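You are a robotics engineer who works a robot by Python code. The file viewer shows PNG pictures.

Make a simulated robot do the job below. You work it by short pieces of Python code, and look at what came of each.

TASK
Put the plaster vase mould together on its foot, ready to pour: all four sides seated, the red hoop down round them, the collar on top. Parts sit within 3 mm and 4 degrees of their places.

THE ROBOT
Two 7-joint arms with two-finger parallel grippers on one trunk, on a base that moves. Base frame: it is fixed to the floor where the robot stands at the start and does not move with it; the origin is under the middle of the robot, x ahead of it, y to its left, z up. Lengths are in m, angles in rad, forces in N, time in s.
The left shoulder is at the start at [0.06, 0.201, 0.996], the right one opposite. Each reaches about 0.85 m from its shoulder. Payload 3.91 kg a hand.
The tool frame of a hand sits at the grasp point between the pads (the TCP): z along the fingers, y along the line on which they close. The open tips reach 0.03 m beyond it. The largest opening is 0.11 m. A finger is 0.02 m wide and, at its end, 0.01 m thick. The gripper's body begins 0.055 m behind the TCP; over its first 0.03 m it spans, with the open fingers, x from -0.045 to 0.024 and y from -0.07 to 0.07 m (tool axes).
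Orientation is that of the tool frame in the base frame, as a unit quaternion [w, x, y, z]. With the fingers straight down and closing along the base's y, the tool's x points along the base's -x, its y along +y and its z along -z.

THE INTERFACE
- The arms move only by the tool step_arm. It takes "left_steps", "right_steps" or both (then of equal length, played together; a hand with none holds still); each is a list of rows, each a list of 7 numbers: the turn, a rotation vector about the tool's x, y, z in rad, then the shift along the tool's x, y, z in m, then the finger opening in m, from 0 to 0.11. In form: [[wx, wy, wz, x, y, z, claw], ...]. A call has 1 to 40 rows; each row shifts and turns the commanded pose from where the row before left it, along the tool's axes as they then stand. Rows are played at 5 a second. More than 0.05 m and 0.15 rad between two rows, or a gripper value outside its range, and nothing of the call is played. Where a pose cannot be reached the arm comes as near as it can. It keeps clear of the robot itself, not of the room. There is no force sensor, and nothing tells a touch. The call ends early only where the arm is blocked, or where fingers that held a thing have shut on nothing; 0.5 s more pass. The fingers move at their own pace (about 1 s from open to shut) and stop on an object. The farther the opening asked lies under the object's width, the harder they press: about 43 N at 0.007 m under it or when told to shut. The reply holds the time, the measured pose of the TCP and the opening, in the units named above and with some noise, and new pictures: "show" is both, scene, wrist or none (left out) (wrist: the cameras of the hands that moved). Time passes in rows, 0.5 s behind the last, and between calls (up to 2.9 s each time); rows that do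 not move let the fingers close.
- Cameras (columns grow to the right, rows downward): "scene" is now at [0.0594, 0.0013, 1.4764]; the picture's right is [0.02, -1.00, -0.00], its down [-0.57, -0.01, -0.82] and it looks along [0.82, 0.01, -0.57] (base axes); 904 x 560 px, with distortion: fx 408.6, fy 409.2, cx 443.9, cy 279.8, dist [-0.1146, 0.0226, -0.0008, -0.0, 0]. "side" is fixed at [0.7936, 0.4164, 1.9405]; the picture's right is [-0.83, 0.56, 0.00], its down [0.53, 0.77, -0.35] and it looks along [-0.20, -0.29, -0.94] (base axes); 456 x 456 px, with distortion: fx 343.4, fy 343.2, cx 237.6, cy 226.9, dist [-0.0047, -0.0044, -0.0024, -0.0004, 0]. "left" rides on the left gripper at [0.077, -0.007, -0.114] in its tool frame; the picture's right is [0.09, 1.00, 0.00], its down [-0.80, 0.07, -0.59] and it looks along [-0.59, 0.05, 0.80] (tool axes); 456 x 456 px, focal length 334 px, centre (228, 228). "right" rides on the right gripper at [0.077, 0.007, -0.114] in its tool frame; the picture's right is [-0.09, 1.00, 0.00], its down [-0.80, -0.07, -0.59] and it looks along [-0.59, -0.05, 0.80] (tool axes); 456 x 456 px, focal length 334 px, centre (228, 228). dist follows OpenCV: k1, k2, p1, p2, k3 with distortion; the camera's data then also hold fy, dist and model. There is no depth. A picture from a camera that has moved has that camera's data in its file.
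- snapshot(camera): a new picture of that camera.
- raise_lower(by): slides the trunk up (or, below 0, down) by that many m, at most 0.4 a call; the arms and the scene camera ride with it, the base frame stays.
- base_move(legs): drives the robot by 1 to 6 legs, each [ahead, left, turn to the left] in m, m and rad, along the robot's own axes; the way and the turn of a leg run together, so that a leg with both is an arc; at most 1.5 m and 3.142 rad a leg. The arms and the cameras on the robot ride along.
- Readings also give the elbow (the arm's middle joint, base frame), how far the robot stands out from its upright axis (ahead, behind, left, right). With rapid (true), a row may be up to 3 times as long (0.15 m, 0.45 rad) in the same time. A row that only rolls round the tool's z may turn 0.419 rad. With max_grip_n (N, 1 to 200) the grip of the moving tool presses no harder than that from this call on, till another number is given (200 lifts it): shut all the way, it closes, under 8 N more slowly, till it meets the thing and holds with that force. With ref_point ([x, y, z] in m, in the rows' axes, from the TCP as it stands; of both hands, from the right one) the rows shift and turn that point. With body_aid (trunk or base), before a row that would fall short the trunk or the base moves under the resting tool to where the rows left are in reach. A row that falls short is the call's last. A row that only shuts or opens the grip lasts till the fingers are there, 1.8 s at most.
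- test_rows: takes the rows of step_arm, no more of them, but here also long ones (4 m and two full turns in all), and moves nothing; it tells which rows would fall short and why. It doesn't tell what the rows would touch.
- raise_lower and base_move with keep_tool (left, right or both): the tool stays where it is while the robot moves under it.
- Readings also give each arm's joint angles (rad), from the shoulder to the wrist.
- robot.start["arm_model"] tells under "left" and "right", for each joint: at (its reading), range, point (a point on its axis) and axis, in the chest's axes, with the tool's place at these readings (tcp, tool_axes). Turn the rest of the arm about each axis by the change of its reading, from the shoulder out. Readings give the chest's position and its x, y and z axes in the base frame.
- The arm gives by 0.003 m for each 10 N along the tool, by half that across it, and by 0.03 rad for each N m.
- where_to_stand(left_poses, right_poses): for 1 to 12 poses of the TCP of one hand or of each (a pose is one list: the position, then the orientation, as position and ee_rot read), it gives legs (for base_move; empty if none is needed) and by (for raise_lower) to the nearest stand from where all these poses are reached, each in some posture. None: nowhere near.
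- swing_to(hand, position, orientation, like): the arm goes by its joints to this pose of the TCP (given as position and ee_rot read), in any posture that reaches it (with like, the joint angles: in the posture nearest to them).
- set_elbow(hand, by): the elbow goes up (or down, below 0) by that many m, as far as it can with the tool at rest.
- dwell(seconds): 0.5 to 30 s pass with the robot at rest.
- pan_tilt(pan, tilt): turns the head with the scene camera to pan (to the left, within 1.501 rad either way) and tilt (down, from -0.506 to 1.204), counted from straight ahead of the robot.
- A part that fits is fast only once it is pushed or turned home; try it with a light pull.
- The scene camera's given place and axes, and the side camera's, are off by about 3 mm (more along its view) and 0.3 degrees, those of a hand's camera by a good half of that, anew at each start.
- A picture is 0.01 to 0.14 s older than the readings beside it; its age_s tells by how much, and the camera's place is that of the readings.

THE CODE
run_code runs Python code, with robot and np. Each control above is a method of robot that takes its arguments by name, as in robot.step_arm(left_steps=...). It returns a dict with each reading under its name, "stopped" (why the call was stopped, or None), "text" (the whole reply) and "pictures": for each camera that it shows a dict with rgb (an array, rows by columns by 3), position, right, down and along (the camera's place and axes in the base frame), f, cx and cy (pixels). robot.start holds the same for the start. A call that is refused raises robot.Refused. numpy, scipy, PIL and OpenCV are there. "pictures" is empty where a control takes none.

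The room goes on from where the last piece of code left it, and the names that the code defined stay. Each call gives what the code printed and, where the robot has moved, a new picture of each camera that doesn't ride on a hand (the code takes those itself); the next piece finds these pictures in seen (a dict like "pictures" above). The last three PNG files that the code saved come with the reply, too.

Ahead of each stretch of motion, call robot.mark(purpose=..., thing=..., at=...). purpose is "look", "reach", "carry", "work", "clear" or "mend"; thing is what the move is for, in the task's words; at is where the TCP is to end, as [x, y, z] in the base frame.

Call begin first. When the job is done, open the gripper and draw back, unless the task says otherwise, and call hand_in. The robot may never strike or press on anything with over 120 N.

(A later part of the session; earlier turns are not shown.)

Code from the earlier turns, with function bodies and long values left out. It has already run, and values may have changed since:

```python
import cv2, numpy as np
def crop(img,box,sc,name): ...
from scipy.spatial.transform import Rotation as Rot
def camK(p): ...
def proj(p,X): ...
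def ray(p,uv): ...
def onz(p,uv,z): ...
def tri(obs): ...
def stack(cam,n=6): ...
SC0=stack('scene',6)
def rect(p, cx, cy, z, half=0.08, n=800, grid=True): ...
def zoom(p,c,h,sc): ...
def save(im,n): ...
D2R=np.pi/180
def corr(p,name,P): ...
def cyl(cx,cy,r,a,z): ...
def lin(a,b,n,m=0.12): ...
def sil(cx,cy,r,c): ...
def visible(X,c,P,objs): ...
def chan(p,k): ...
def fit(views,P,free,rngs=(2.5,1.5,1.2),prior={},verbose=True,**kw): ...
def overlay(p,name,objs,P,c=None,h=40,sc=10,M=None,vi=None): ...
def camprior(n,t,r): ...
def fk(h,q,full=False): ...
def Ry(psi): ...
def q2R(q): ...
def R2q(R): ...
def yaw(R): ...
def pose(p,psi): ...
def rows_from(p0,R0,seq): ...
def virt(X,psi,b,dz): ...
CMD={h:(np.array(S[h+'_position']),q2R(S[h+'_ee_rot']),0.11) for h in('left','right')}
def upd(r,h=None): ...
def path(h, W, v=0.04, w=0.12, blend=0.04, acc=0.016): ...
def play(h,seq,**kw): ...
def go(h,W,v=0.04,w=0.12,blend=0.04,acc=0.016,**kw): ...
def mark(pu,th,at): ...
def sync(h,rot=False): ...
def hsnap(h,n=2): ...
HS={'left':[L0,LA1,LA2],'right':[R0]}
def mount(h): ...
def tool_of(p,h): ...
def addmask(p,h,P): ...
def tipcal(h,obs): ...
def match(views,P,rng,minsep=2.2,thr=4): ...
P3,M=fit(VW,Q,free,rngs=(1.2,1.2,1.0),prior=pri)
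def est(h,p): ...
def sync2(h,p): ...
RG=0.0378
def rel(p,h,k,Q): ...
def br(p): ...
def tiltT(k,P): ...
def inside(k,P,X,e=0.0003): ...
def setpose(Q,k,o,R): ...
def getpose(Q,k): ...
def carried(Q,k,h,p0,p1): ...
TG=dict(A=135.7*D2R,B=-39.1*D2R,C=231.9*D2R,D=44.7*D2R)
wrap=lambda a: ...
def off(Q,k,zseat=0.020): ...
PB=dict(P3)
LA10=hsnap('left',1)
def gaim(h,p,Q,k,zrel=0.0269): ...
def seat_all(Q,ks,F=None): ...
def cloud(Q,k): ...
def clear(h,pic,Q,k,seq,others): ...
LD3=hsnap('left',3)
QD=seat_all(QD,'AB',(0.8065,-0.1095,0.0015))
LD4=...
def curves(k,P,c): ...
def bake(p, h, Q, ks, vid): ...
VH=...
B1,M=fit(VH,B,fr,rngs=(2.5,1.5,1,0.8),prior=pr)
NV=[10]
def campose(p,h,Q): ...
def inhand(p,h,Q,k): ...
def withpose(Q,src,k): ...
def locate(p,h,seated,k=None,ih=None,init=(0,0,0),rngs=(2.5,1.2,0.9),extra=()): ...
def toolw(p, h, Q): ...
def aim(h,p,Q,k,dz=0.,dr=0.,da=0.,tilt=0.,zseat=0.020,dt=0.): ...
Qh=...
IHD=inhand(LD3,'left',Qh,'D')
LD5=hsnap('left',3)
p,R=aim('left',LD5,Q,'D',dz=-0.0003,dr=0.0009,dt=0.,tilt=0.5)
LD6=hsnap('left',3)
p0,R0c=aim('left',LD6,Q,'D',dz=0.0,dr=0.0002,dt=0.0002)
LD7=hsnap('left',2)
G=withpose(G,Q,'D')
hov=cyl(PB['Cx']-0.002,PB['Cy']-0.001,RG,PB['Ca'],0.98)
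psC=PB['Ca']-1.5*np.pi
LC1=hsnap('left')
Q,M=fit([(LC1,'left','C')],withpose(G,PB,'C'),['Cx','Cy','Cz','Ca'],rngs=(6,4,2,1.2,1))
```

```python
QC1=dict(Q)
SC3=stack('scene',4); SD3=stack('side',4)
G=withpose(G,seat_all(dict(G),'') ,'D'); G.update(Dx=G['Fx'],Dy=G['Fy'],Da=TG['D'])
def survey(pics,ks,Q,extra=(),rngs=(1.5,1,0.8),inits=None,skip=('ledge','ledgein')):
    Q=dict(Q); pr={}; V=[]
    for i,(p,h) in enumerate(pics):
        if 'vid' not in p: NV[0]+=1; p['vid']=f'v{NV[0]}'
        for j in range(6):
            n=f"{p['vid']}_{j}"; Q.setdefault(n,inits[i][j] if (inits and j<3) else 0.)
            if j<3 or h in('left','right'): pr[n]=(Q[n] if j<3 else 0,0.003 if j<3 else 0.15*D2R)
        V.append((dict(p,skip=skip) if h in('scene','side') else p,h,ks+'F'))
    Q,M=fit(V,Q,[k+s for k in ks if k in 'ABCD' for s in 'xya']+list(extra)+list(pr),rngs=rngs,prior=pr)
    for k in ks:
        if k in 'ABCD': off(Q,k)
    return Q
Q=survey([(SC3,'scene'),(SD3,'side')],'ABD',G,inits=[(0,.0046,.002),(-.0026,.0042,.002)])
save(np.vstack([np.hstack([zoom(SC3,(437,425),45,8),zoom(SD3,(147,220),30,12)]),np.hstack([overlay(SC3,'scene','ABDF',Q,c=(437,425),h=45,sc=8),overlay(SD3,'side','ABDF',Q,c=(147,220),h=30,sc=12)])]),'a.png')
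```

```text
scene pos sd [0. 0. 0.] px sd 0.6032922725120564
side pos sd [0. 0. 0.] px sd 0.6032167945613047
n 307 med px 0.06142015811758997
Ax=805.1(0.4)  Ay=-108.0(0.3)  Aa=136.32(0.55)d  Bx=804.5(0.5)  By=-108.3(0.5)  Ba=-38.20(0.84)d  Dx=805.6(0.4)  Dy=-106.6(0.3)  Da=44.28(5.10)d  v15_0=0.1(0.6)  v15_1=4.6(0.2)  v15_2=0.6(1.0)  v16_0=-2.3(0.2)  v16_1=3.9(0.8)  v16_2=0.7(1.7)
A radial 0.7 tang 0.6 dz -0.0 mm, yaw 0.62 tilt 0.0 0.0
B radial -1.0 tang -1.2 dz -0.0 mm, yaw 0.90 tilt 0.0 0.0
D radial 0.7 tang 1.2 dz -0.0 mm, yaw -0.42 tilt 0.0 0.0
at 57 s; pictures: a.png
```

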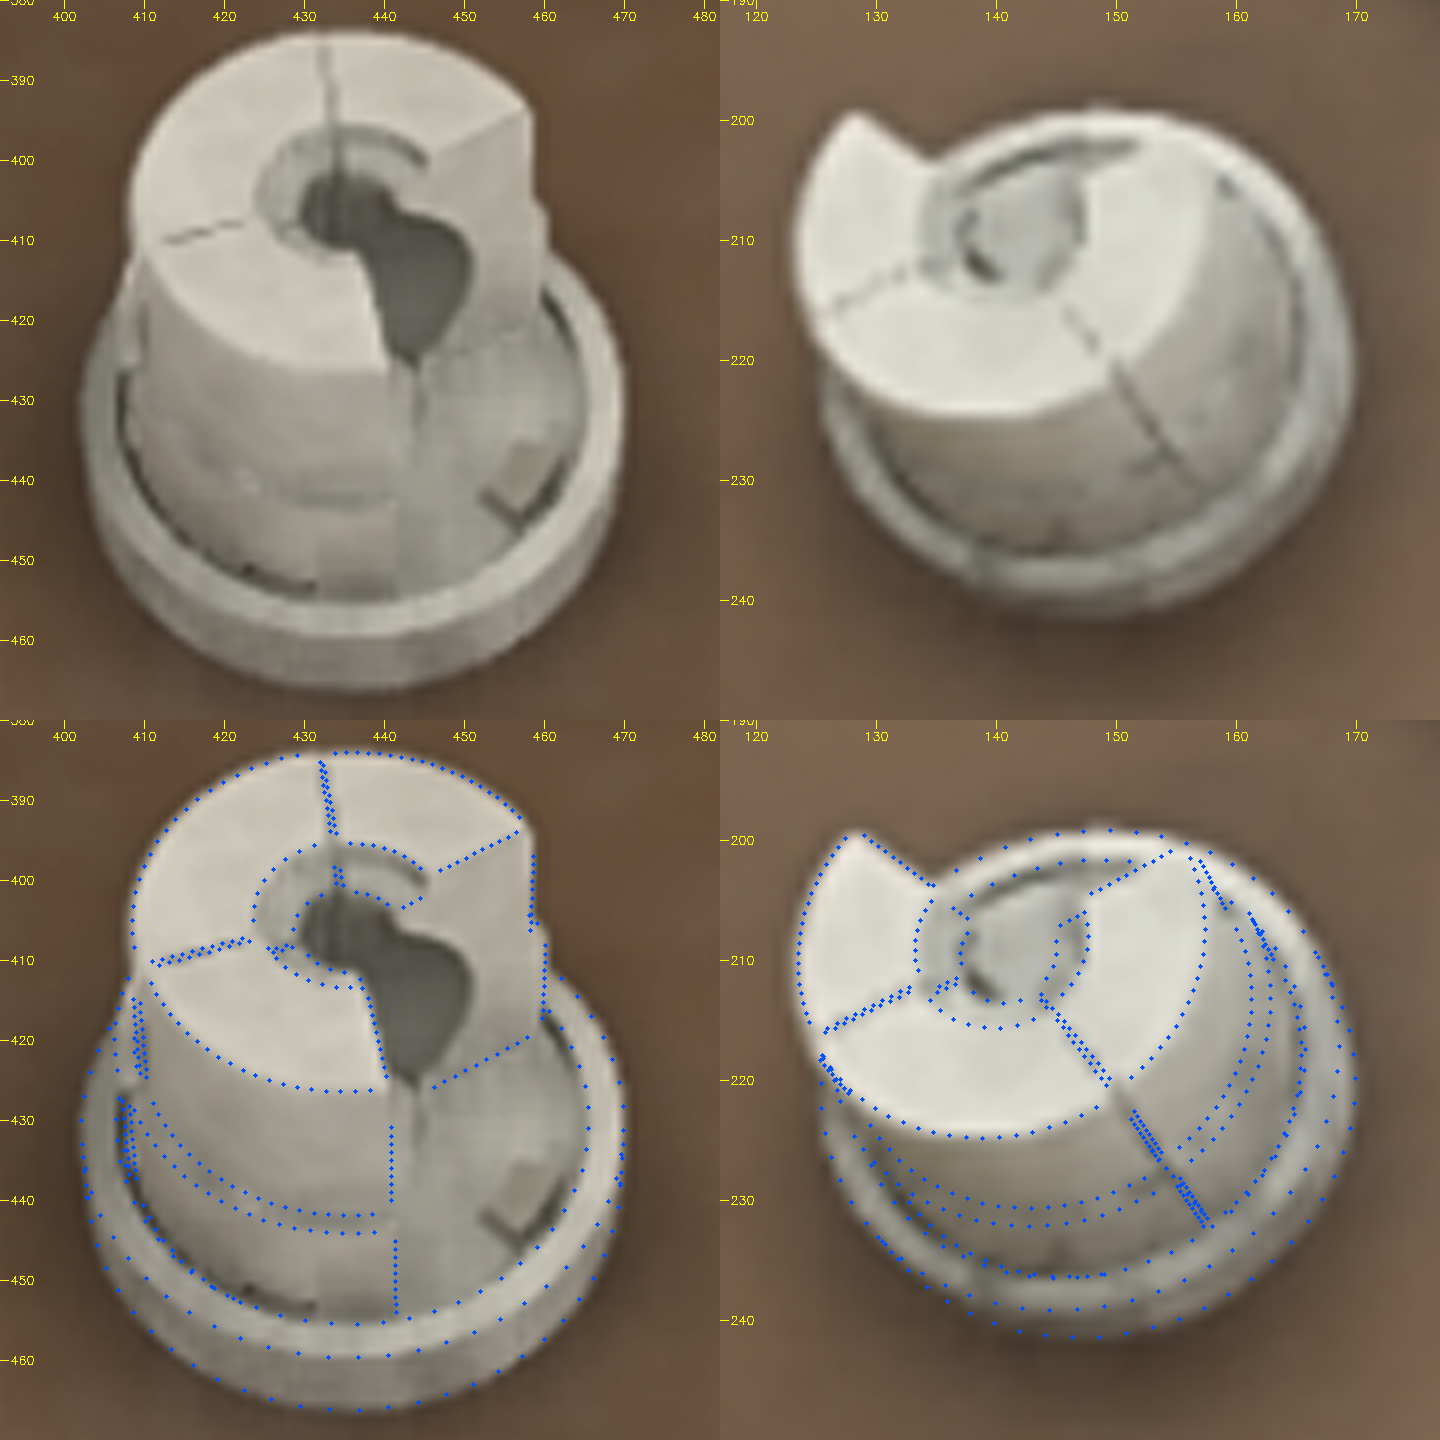

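```python
G3=dict(Q); RG=0.0364
gp,gR=gaim('left',LC1,QC1,'C',0.0254); print(gp-CMD['left'][0])
mark('reach','fourth side of the mould',gp)
r=go('left',[(gp+[0,0,0.012],gR,0.046),(gp,gR,0.043)],acc=0.007)
LC2=hsnap('left'); HS['left'].append(LC2); addmask(LC2,'left',P3)
Q,M=fit([(LC2,'left','C')],QC1,['Cx','Cy','Cz','Ca','Cw'],rngs=(2.5,1.2,1)); rel(LC2,'left','C',Q)
save(overlay(LC2,'left','C',Q,c=(230,145),h=125,sc=3.5),'a.png')
```

```text
[-0.00114343  0.00277786 -0.02398922]
t 58.3 left [0.7117 0.5094 0.9544] yaw -89.43 open 0.0434 err mm [ 0.9  0.3 -1.6] rot err deg [ 0.08  0.08 -0.07] q [1.229, 0.585, 0.461, 1.452, -0.592, 0.953, -1.869] chest [0.2328, 0.0141, 1.1357]
n 98 med px 0.11195867058874633
Cx=747.5(0.0)  Cy=509.2(0.1)  Cz=-0.6(0.2)  Ca=180.74(0.08)d  Cw=109.90(0.22)d
tool [0.711  0.5085 0.9536] yaw -89.45 tilt [-0.03  0.08] grip point of top in tool, mm [ 0.2  0.1 25. ]
at 58 s; pictures: scene, side, a.png
```

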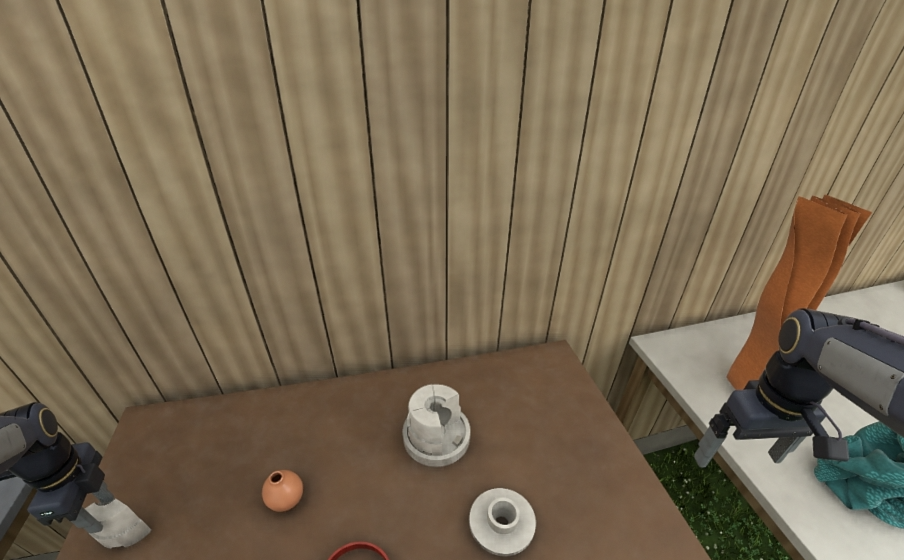

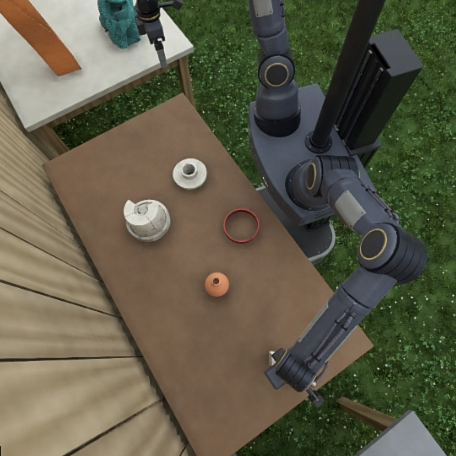

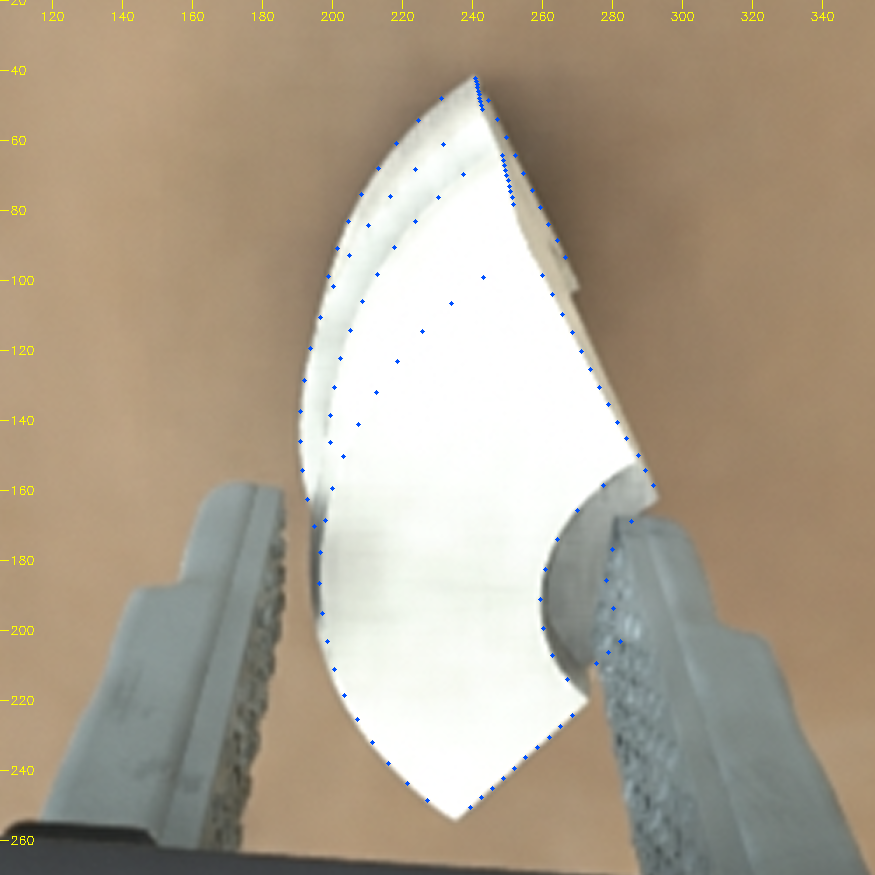

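```python
gp,gR,_=CMD['left']
r=play('left',[(gp,gR,0.0)],max_grip_n=30)
LC3=hsnap('left',3); HS['left'].append(LC3); addmask(LC3,'left',P3)
Qh,M=fit([(LC3,'left','C')],Q,['Cx','Cy','Cz','Ca'],rngs=(3,2,1.2))
Qh,M=fit([(LC3,'left','C')],Qh,['Cx','Cy','Cz','Ca','C3','C4'],rngs=(1.2,.9),prior={'C3':(0,.01),'C4':(0,.01)}); rel(LC3,'left','C',Qh)
IHC=inhand(LC3,'left',Qh,'C'); G=dict(G3,Cw=Qh['Cw']); Qh=withpose(G,Qh,'C')
p,R=aim('left',LC3,Qh,'C',dz=0.016,dr=0.02); p1,_=aim('left',LC3,Qh,'C',dz=0.035,dr=0.08)
p0,R0c,_=CMD['left']
seq=path('left',[(p0+[0,0,0.05],R0c,0.),(np.array([0.69,0.32,1.066]),-75*D2R,0.),(np.array([0.675,0.1,1.066]),-58*D2R,0.),(np.array([0.675,-0.14,1.025]),R,0.),(p1,R,0.),(p,R,0.)],blend=0.05,acc=0.01,v=0.042)
print(p,clear('left',LC3,Qh,'C',seq,'ABD'),clear('left',LC3,Qh,'C',seq,'FK')); tr=robot.test_rows(left_steps=rows_from(*CMD['left'][:2],seq))['text']; print(tr)
save(overlay(LC3,'left','C',Qh,c=(230,145),h=125,sc=3.5),'a.png')
```

```text
t 59.8 left [0.7117 0.5091 0.9545] yaw -89.43 open 0.034 err mm [ 0.9 -0.  -1.5] rot err deg [ 0.16  0.16 -0.07] q [1.227, 0.585, 0.459, 1.452, -0.593, 0.953, -1.868] chest [0.2329, 0.0142, 1.1357]
n 79 med px 0.11318462948855061
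Cx=748.3(0.0)  Cy=507.8(0.1)  Cz=-0.5(0.2)  Ca=179.08(0.08)d
n 78 med px 0.09644172530645977
Cx=748.4(0.1)  Cy=507.7(0.1)  Cz=-0.1(0.2)  Ca=179.13(0.09)d  C3=-0.32(0.12)d  C4=-0.15(0.08)d
tool [0.711  0.5082 0.9537] yaw -89.45 tilt [-0.08  0.14] grip point of top in tool, mm [-0.   1.  24.6]
[ 0.77043891 -0.15227463  0.99408311] [513, 513, 507, 480, 443, 406, 371, 335, 298, 261, 224, 189, 154, 120, 89, 63, 44, 38, 41, 53, 56, 48, 31, 19, 16] [502, 502, 497, 470, 434, 399, 365, 331, 295, 259, 225, 192, 161, 132, 103, 80, 64, 55, 51, 43, 36, 24, 17, 12, 11]
every row is in reach
at 60 s; pictures: scene, side, a.png
```

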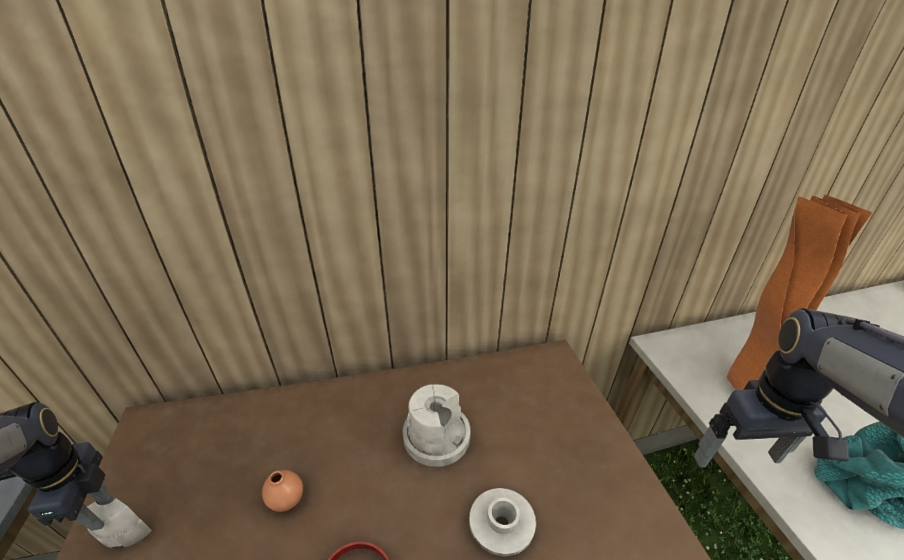

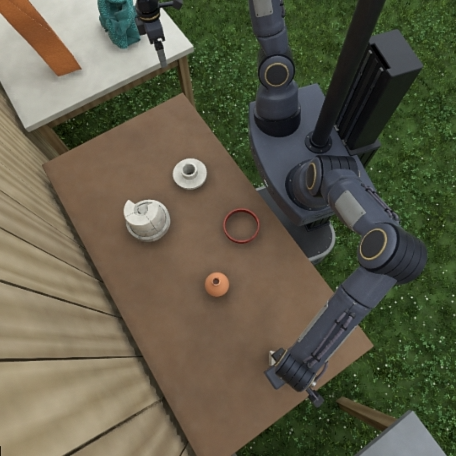

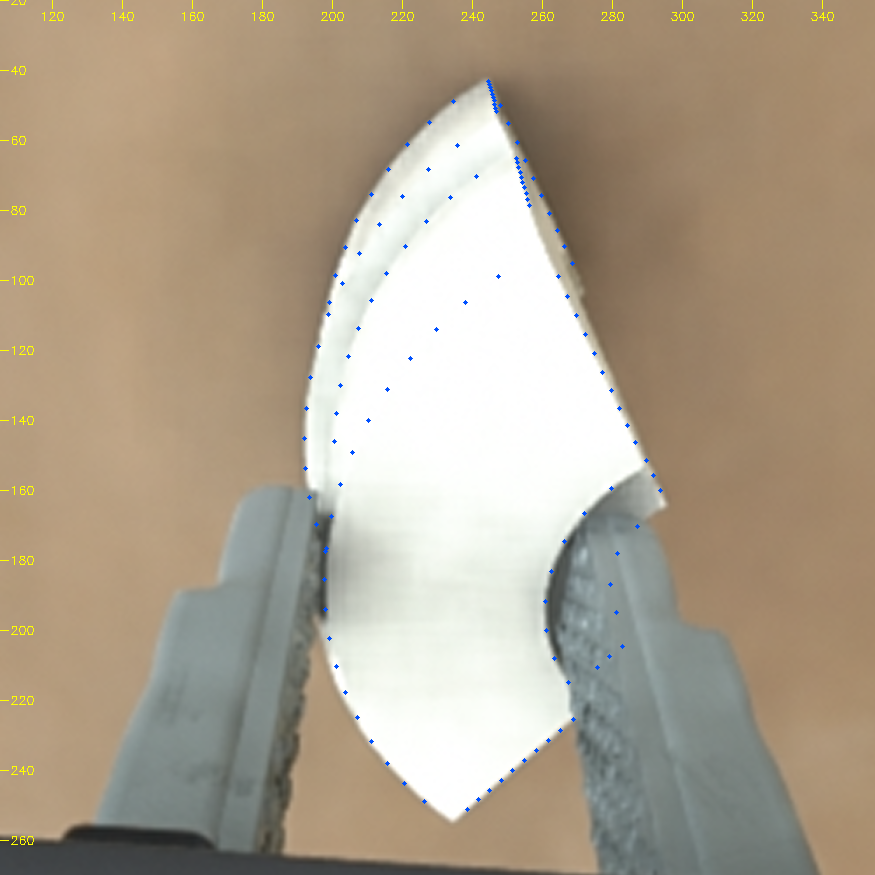

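```python
mark('carry','fourth side of the mould',p)
r=play('left',seq)
LC4=hsnap('left',3); HS['left'].append(LC4); addmask(LC4,'left',P3)
ex=[k+s for k in 'ABD' for s in 'xya']
Q=locate(LC4,'left','ABD','C',IHC,rngs=(4,2.5,1.5))
Q=locate(LC4,'left','ABD','C',IHC,Q['init'],rngs=(1.5,1,.8),extra=ex); [off(Q,k) for k in 'ABD']
save(overlay(LC4,'left','ABCDF',Q,c=(310,140),h=145,sc=3.7),'a.png')
```

```text
t 65.8 left [ 0.7721 -0.1524  0.9928] yaw -36.36 open 0.034 err mm [ 1.7 -0.1 -1.3] rot err deg [0.04 0.11 0.24] q [-0.202, 1.124, 0.466, 1.101, -0.778, 1.262, 0.436] chest [0.232, 0.0121, 1.1359]
n 203 med px 0.3665043962797004
v17_0=-1.2(0.3)  v17_1=-0.4(0.2)  v17_2=0.0(0.1)  v17_3=0.20(0.05)d  v17_4=-0.02(0.05)d  v17_5=-0.06(0.06)d
C radial 18.5 tang 0.1 dz 16.8 mm, yaw 0.27 tilt 0.02 -0.75
n 180 med px 0.1055949433725983
v18_0=0.9(0.3)  v18_1=-1.3(0.4)  v18_2=0.8(0.2)  v18_3=-0.28(0.06)d  v18_4=0.07(0.13)d  v18_5=0.05(0.17)d  Ax=806.0(0.1)  Ay=-108.3(0.1)  Aa=136.34(0.22)d  Bx=804.9(0.3)  By=-108.7(0.4)  Ba=-37.79(1.02)d  Dx=806.4(0.2)  Dy=-107.5(0.1)  Da=44.69(0.32)d
C radial 18.6 tang 0.4 dz 16.7 mm, yaw 0.30 tilt 0.15 -0.27
A radial -0.2 tang 0.2 dz -0.0 mm, yaw 0.64 tilt 0.0 0.0
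B radial -0.4 tang -1.2 dz -0.0 mm, yaw 1.31 tilt 0.0 0.0
D radial 0.7 tang 0.1 dz -0.0 mm, yaw -0.01 tilt 0.0 0.0
at 66 s; pictures: scene, side, a.png
```

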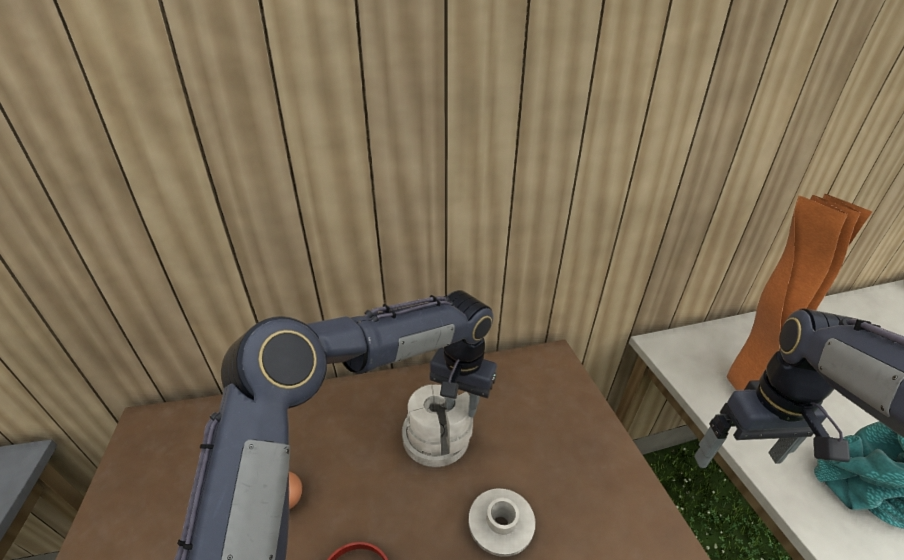

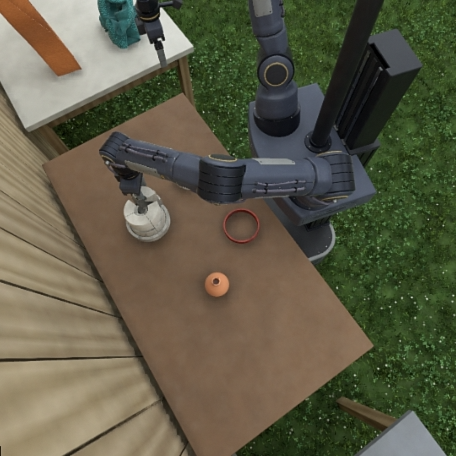

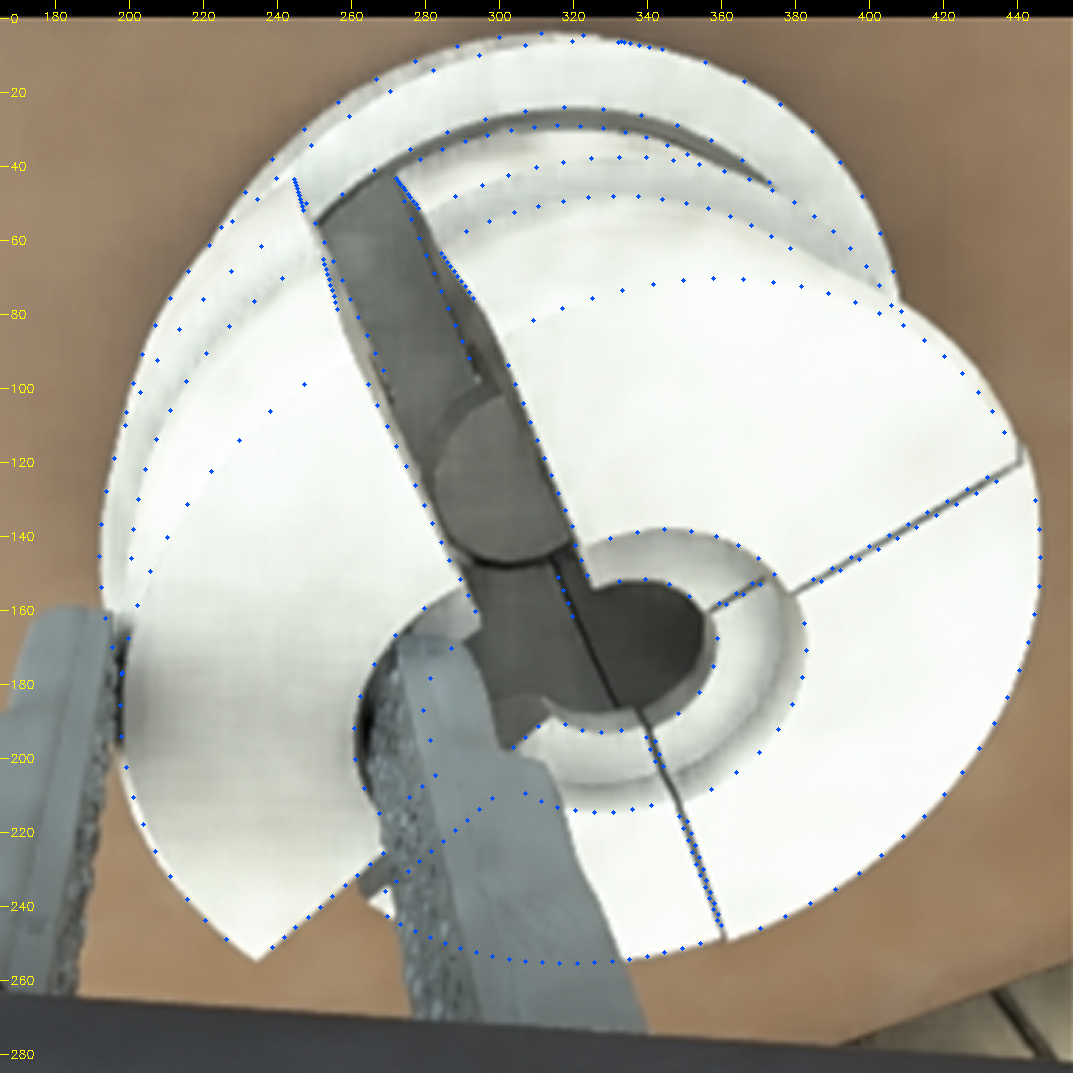

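```python
for k in 'ABD': G=withpose(G,Q,k)
p,R=aim('left',LC4,Q,'C',dz=0.0092,dr=0.0026,dt=0.,da=0.3*D2R,tilt=1)
mark('carry','fourth side of the mould',p)
r=go('left',[(p,R,0.)],acc=0.005)
LC5=hsnap('left',3); HS['left'].append(LC5); addmask(LC5,'left',P3)
Q=locate(LC5,'left','ABD','C',IHC,Q['init'])
save(overlay(LC5,'left','ABCDF',Q,c=(300,140),h=145,sc=3.5),'a.png')
```

```text
t 67.0 left [ 0.7805 -0.1398  0.9855] yaw -36.36 open 0.034 err mm [-0.1 -0.6 -1.2] rot err deg [ 0.34 -0.08  0.23] q [-0.173, 1.122, 0.457, 1.11, -0.78, 1.246, 0.41] chest [0.2321, 0.0121, 1.1359]
n 139 med px 0.0840149722561465
v19_0=-0.2(0.2)  v19_1=-1.8(0.2)  v19_2=0.2(0.1)  v19_3=-0.19(0.04)d  v19_4=0.04(0.07)d  v19_5=-0.17(0.09)d
C radial 2.2 tang -0.7 dz 9.1 mm, yaw 0.19 tilt 0.25 -0.29
at 67 s; pictures: scene, side, a.png
```

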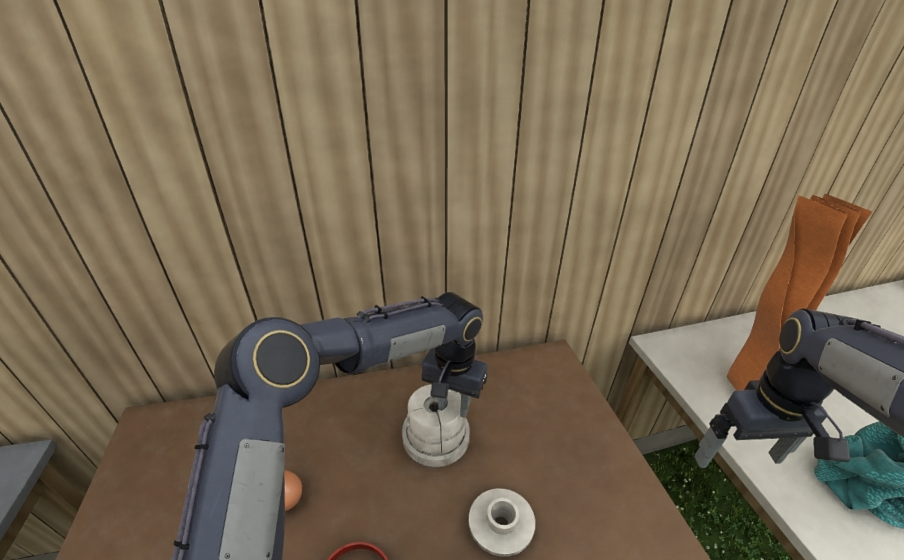

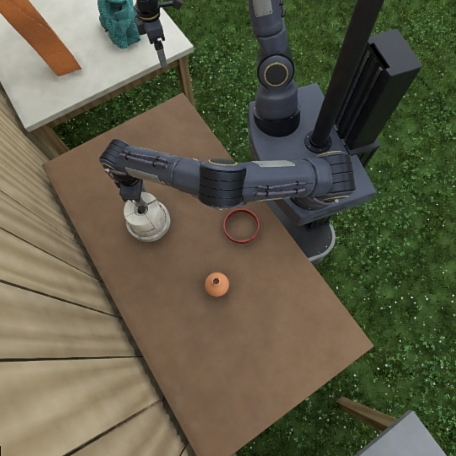

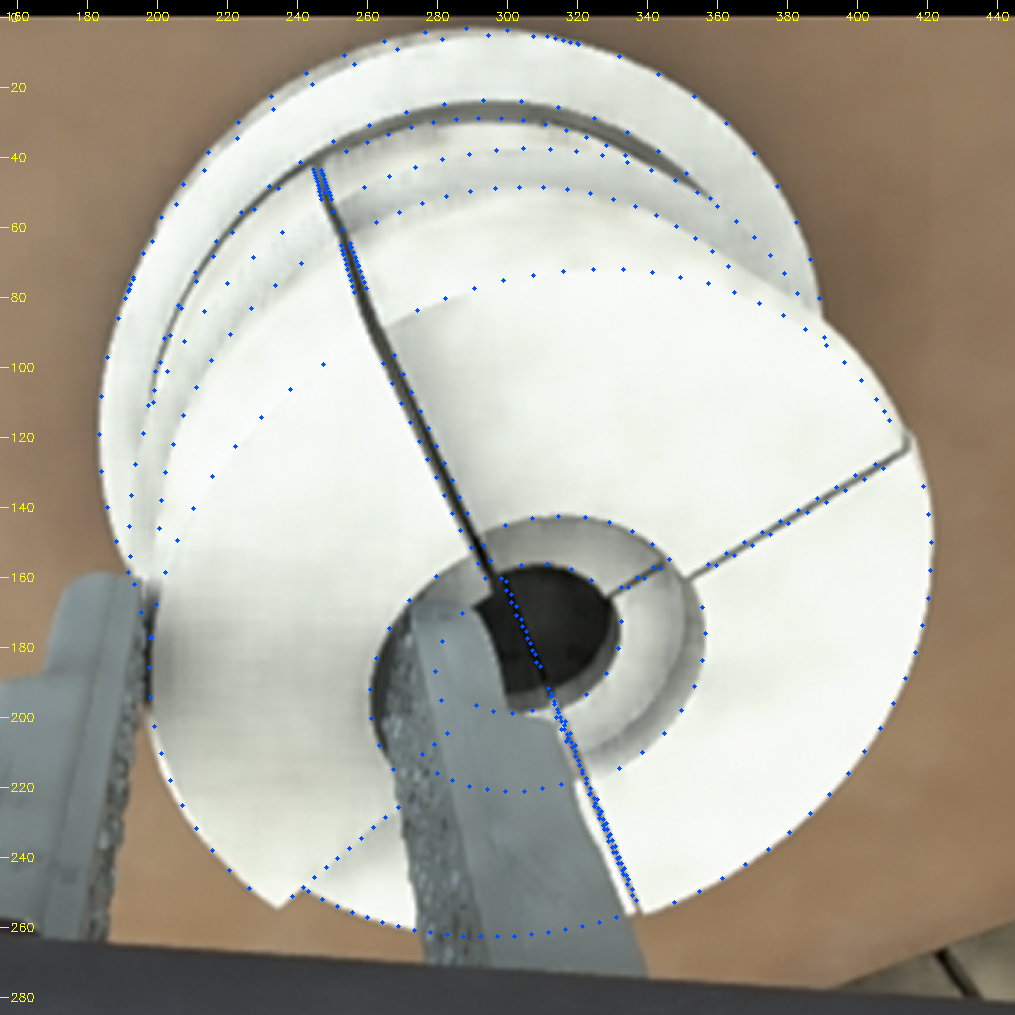

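```python
p1,R=aim('left',LC5,Q,'C',dz=0.006,dr=0.0015,dt=-0.0002,da=0.3*D2R,tilt=0.6)
p,R=aim('left',LC5,Q,'C',dz=0.0003,dr=0.0008,dt=-0.0002,da=0.3*D2R,tilt=0.6)
mark('carry','fourth side of the mould',p)
r=go('left',[(p1,R,0.),(p,R,0.)],acc=0.003,v=0.005)
LC6=hsnap('left',3); HS['left'].append(LC6); addmask(LC6,'left',P3)
Q=locate(LC6,'left','ABD','C',IHC,Q['init'])
save(overlay(LC6,'left','ABCDF',Q,c=(300,140),h=145,sc=3.5),'a.png')
```

```text
t 68.1 left [ 0.7835 -0.1399  0.9836] yaw -36.47 open 0.034 err mm [ 1.3 -1.7  5.5] rot err deg [-0.27 -0.37  0.02] q [-0.166, 1.126, 0.461, 1.107, -0.778, 1.234, 0.4] chest [0.2326, 0.0121, 1.1358]
n 133 med px 0.13090887604968743
v20_0=1.6(0.2)  v20_1=-0.5(0.2)  v20_2=-0.3(0.1)  v20_3=-0.36(0.04)d  v20_4=0.11(0.07)d  v20_5=-0.07(0.09)d
C radial 2.4 tang 2.3 dz 7.5 mm, yaw 0.11 tilt -0.61 -0.27
at 68 s; pictures: scene, side, a.png
```

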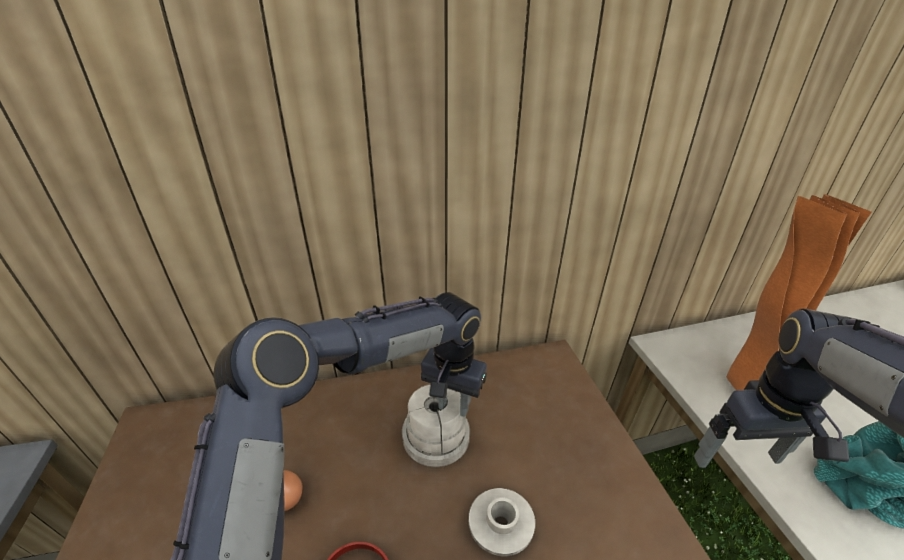

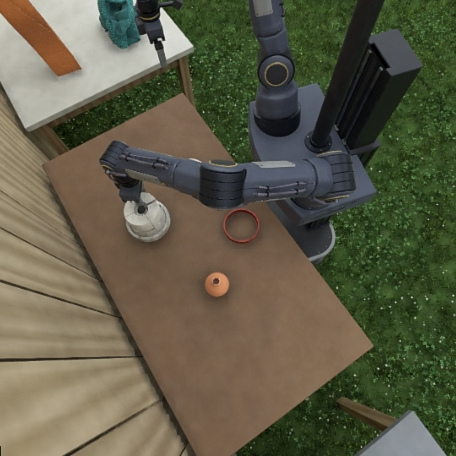

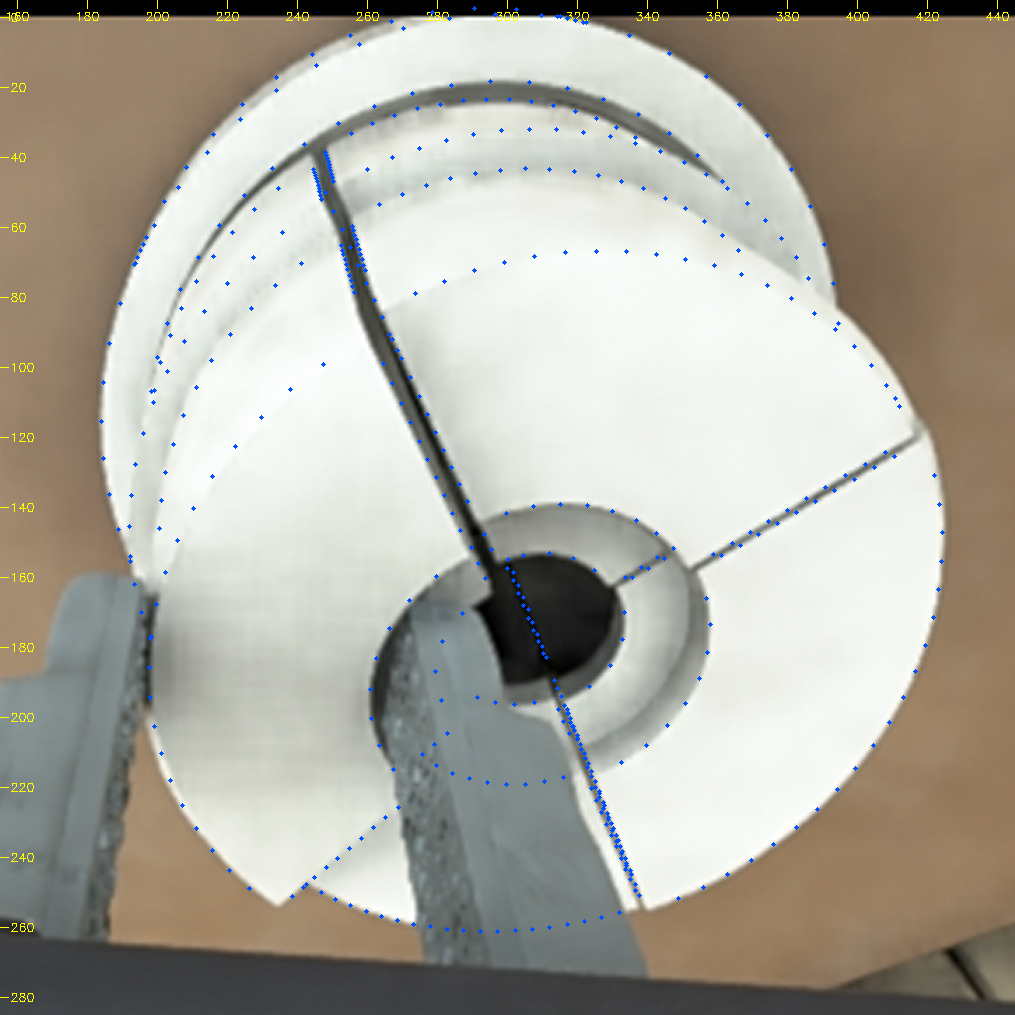

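```python
QC6=dict(Q)
def oncyl(q,uv,cx,cy,r):
    c,v=ray(q,uv); o=c[:2]-[cx,cy]; a=(v[:,:2]**2).sum(1); b=v[:,:2]@o; t=(-b-np.sqrt(b*b-a*(o@o-r*r)))/a; return c+v*t[:,None]
q=corr(SC0,'scene',P3); X=oncyl(q,[(215.3,348.3),(225.7,349),(226.7,351.3)],P3['Cx'],P3['Cy'],P3['Rl'])
print('C notch, as bearings on the foot',(wrap(np.arctan2(X[:,1]-P3['Cy'],X[:,0]-P3['Cx'])-P3['Ca'])+TG['C'])/D2R,X[:,2]-P3['zt'])
for v,uv in [(VH[1][0],[(147.3,22.3),(187,23.5),(155,47),(183,47.3)]),(VH[3][0],[(298.5,34.5),(334.3,43.3),(297.5,57.5),(322.5,63.3)]),(VH[0][0],[(97,29.7),(128.3,31.7),(104,49),(126.7,49.3)])]:
    for z in (0.026,0.027):
        X=onz(corr(v,'left',B1),uv,B1['zt']+B1['Fz']+z)-[B1['Fx'],B1['Fy'],0]; print(z,(np.hypot(X[:,0],X[:,1])*1e3).round(1),(np.arctan2(X[:,1],X[:,0])/D2R%360).round(1))
save(np.hstack([zoom(SC0,(222,346),16,20),zoom(LA10,(168,36),32,10),zoom(LA10,(100,128),32,10)]),'a.png')
```

```text
C notch, as bearings on the foot [214.2182777  239.39590101 239.44201134] [0.00691182 0.00801382 0.00089182]
0.026 [58.4 58.5 45.6 46. ] [237.2 214.9 236.4 215.5]
0.027 [58.4 58.6 45.7 46.1] [237.  214.9 236.1 215.4]
0.026 [58.3 58.4 46.2 46.4] [236.6 214.6 235.2 215.3]
0.027 [58.5 58.4 46.4 46.5] [236.8 214.9 235.5 215.7]
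0.026 [58.7 58.6 46.1 46.8] [236.8 214.8 236.1 215.3]
0.027 [58.7 58.7 46.2 47. ] [236.5 214.6 235.7 215. ]
at 68 s; pictures: a.png
```

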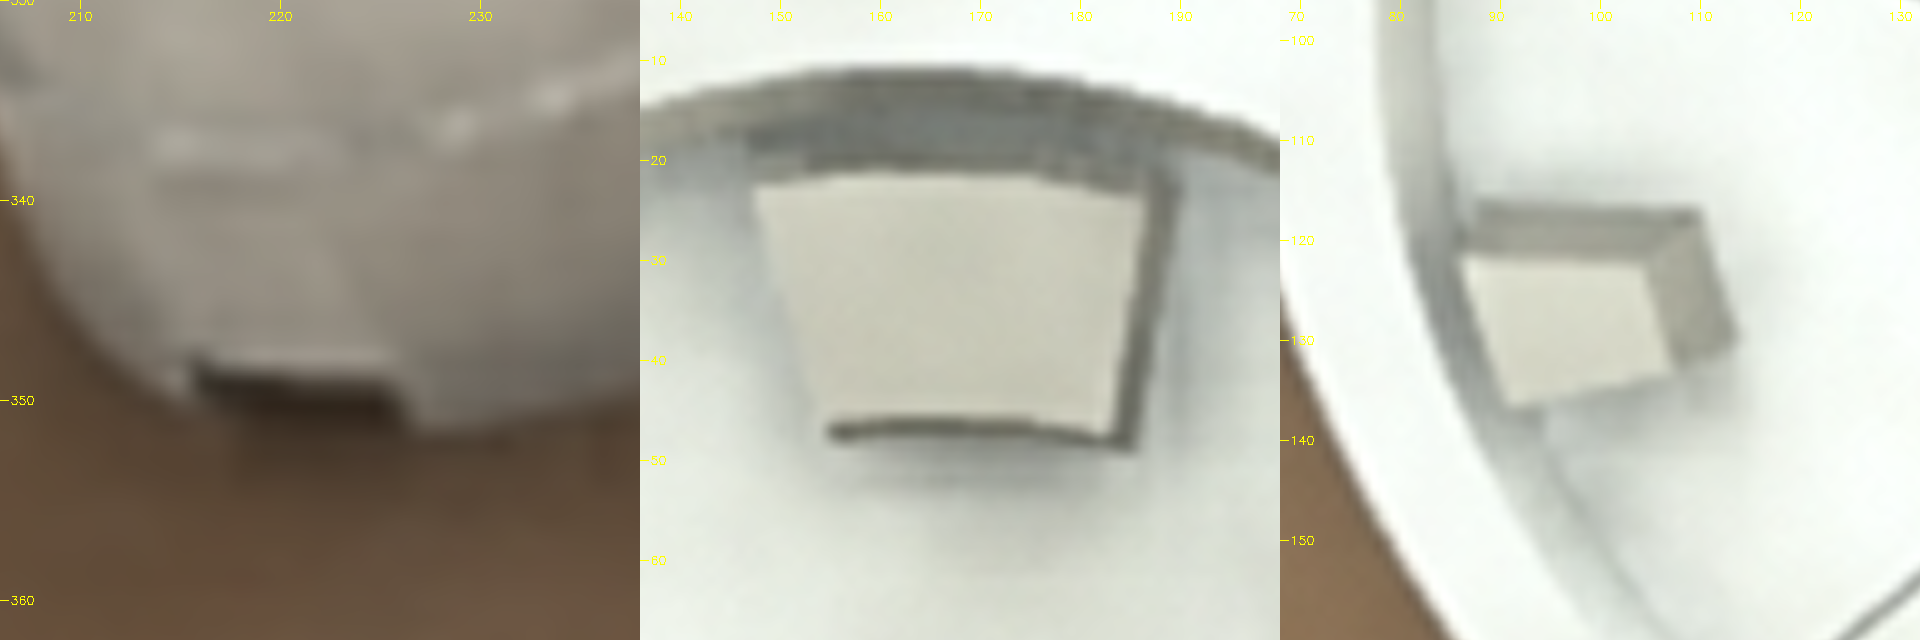

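```python
p=CMD['left'][0]+[0,0,0.0083]
mark('mend','fourth side of the mould',p)
r=go('left',[(p,CMD['left'][1],0.)],acc=0.005)
LC7=hsnap('left',3); HS['left'].append(LC7); addmask(LC7,'left',P3)
Q=locate(LC7,'left','ABD','C',IHC,Q['init'])
Q2=locate(LC7,'left','ABD','C',IHC,Q['init'],rngs=(1.5,1,.8),extra=ex); [off(Q2,k) for k in 'ABD']
save(overlay(LC7,'left','ABCDF',Q2,c=(300,140),h=145,sc=3.5),'a.png')
```

```text
t 69.0 left [ 0.782  -0.1375  0.9831] yaw -36.36 open 0.034 err mm [-0.2  0.7 -3.3] rot err deg [ 0.12 -0.26  0.13] q [-0.168, 1.122, 0.457, 1.108, -0.775, 1.241, 0.401] chest [0.2334, 0.0111, 1.135]
n 137 med px 0.09346684594126987
v21_0=0.3(0.2)  v21_1=0.5(0.2)  v21_2=-1.3(0.1)  v21_3=-0.13(0.04)d  v21_4=-0.01(0.07)d  v21_5=-0.11(0.09)d
C radial 0.9 tang 0.2 dz 8.0 mm, yaw 0.15 tilt -0.15 -0.13
n 135 med px 0.09516265631378092
v22_0=0.3(0.3)  v22_1=0.8(0.5)  v22_2=-1.3(0.2)  v22_3=-0.07(0.06)d  v22_4=0.01(0.14)d  v22_5=0.02(0.17)d  Ax=806.0(0.1)  Ay=-108.1(0.2)  Aa=134.16(1.99)d  Bx=806.0(2.0)  By=-107.7(1.4)  Ba=-39.25(1.74)d  Dx=806.4(0.2)  Dy=-107.3(0.2)  Da=44.91(0.29)d
C radial 0.9 tang 0.2 dz 8.1 mm, yaw 0.24 tilt -0.26 -0.14
A radial -0.1 tang 0.0 dz -0.0 mm, yaw -1.54 tilt 0.0 0.0
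B radial -0.2 tang 0.3 dz -0.0 mm, yaw -0.15 tilt 0.0 0.0
D radial 0.8 tang 0.2 dz -0.0 mm, yaw 0.21 tilt 0.0 0.0
at 69 s; pictures: scene, side, a.png
```

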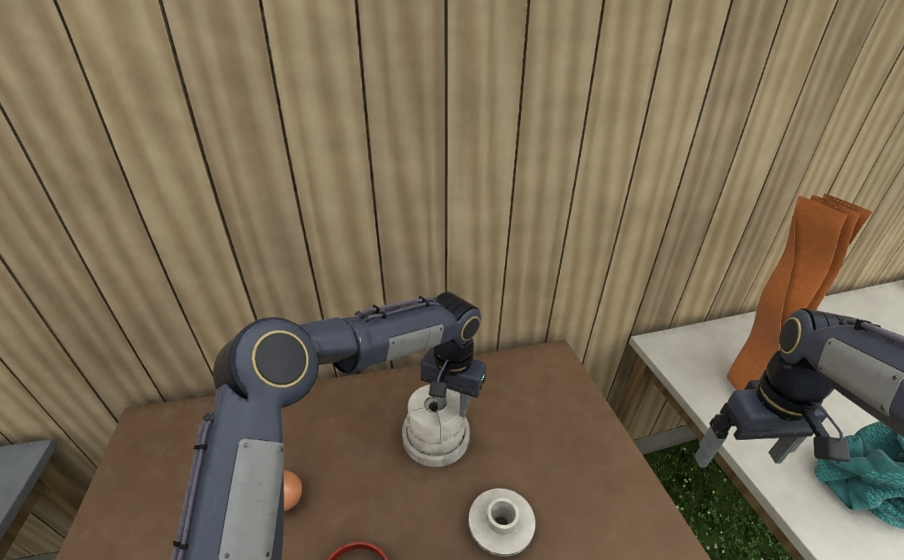

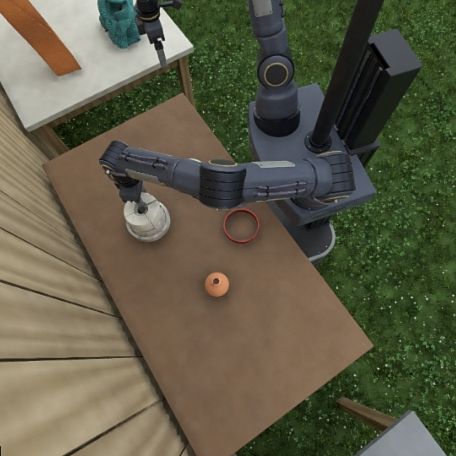

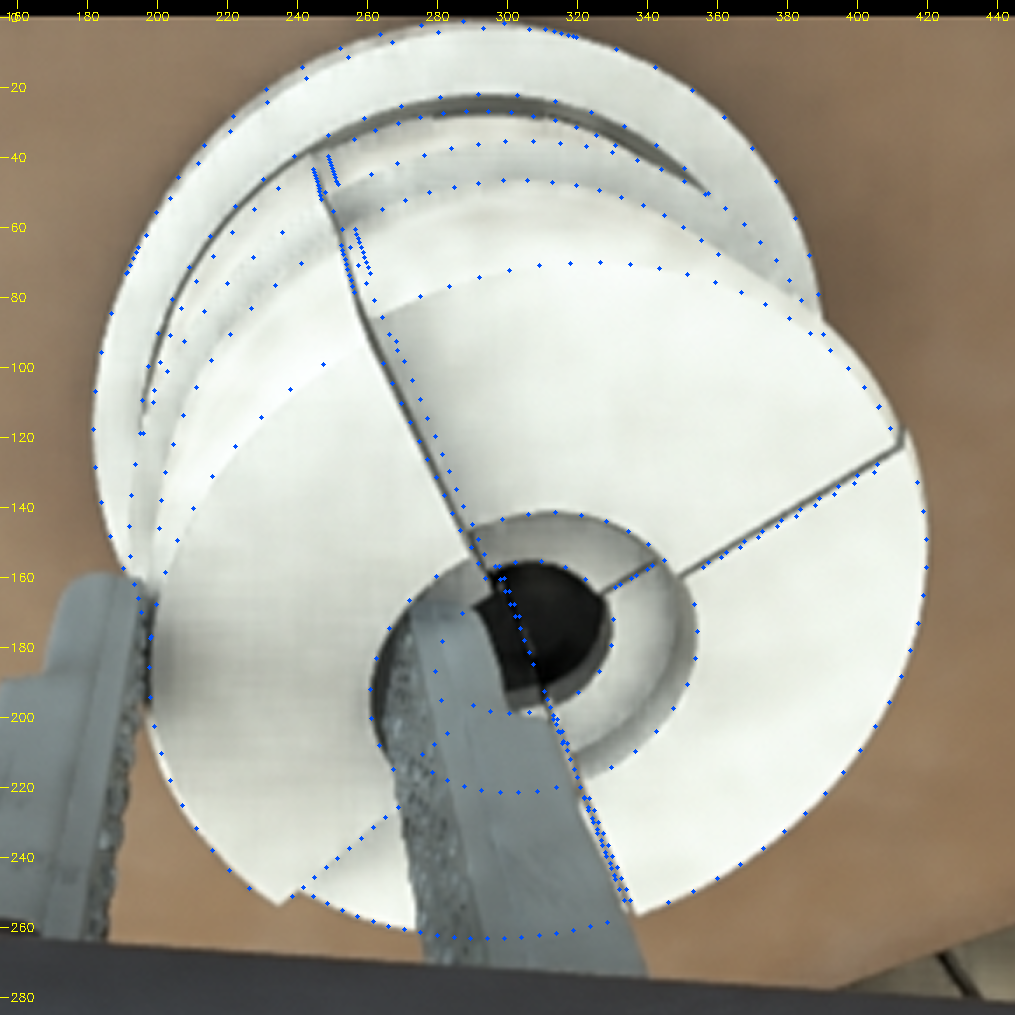

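```python
p,R=aim('left',LC7,Q,'C',dz=0.004,dr=0.0006,dt=-0.0001,da=0.15*D2R,tilt=0.)
mark('carry','fourth side of the mould',p)
r=go('left',[(p+[0,0,0.0035],R,0.),(p,R,0.)],acc=0.0015,v=0.003)
LC8=hsnap('left',3); HS['left'].append(LC8); addmask(LC8,'left',P3)
Q=locate(LC8,'left','ABD','C',IHC,Q['init']); LL=LC8
if Q['Cz']-Q['Fz']-0.02<0.0055:
    p,R=aim('left',LC8,Q,'C',dz=0.0001,dr=0.0005,dt=0.,da=0.15*D2R,tilt=0.)
    mark('carry','fourth side of the mould',p)
    r=go('left',[(p,R,0.)],acc=0.003,v=0.003)
    LC9=hsnap('left',3); HS['left'].append(LC9); addmask(LC9,'left',P3)
    Q=locate(LC9,'left','ABD','C',IHC,Q['init']); LL=LC9
save(overlay(LL,'left','ABCDF',Q,c=(300,140),h=145,sc=3.5),'a.png')
```

```text
t 69.9 left [ 0.7818 -0.1385  0.9827] yaw -36.47 open 0.034 err mm [-0.4 -0.7  0.3] rot err deg [ 0.05 -0.12  0.02] q [-0.155, 1.129, 0.482, 1.108, -0.796, 1.248, 0.41] chest [0.2325, 0.0135, 1.1375]
n 136 med px 0.11791325807880418
v23_0=1.1(0.2)  v23_1=-0.3(0.2)  v23_2=0.2(0.1)  v23_3=-0.26(0.04)d  v23_4=0.06(0.07)d  v23_5=-0.12(0.09)d
C radial 2.0 tang -0.5 dz 7.8 mm, yaw 0.22 tilt -0.21 0.0
at 70 s; pictures: scene, side, a.png
```

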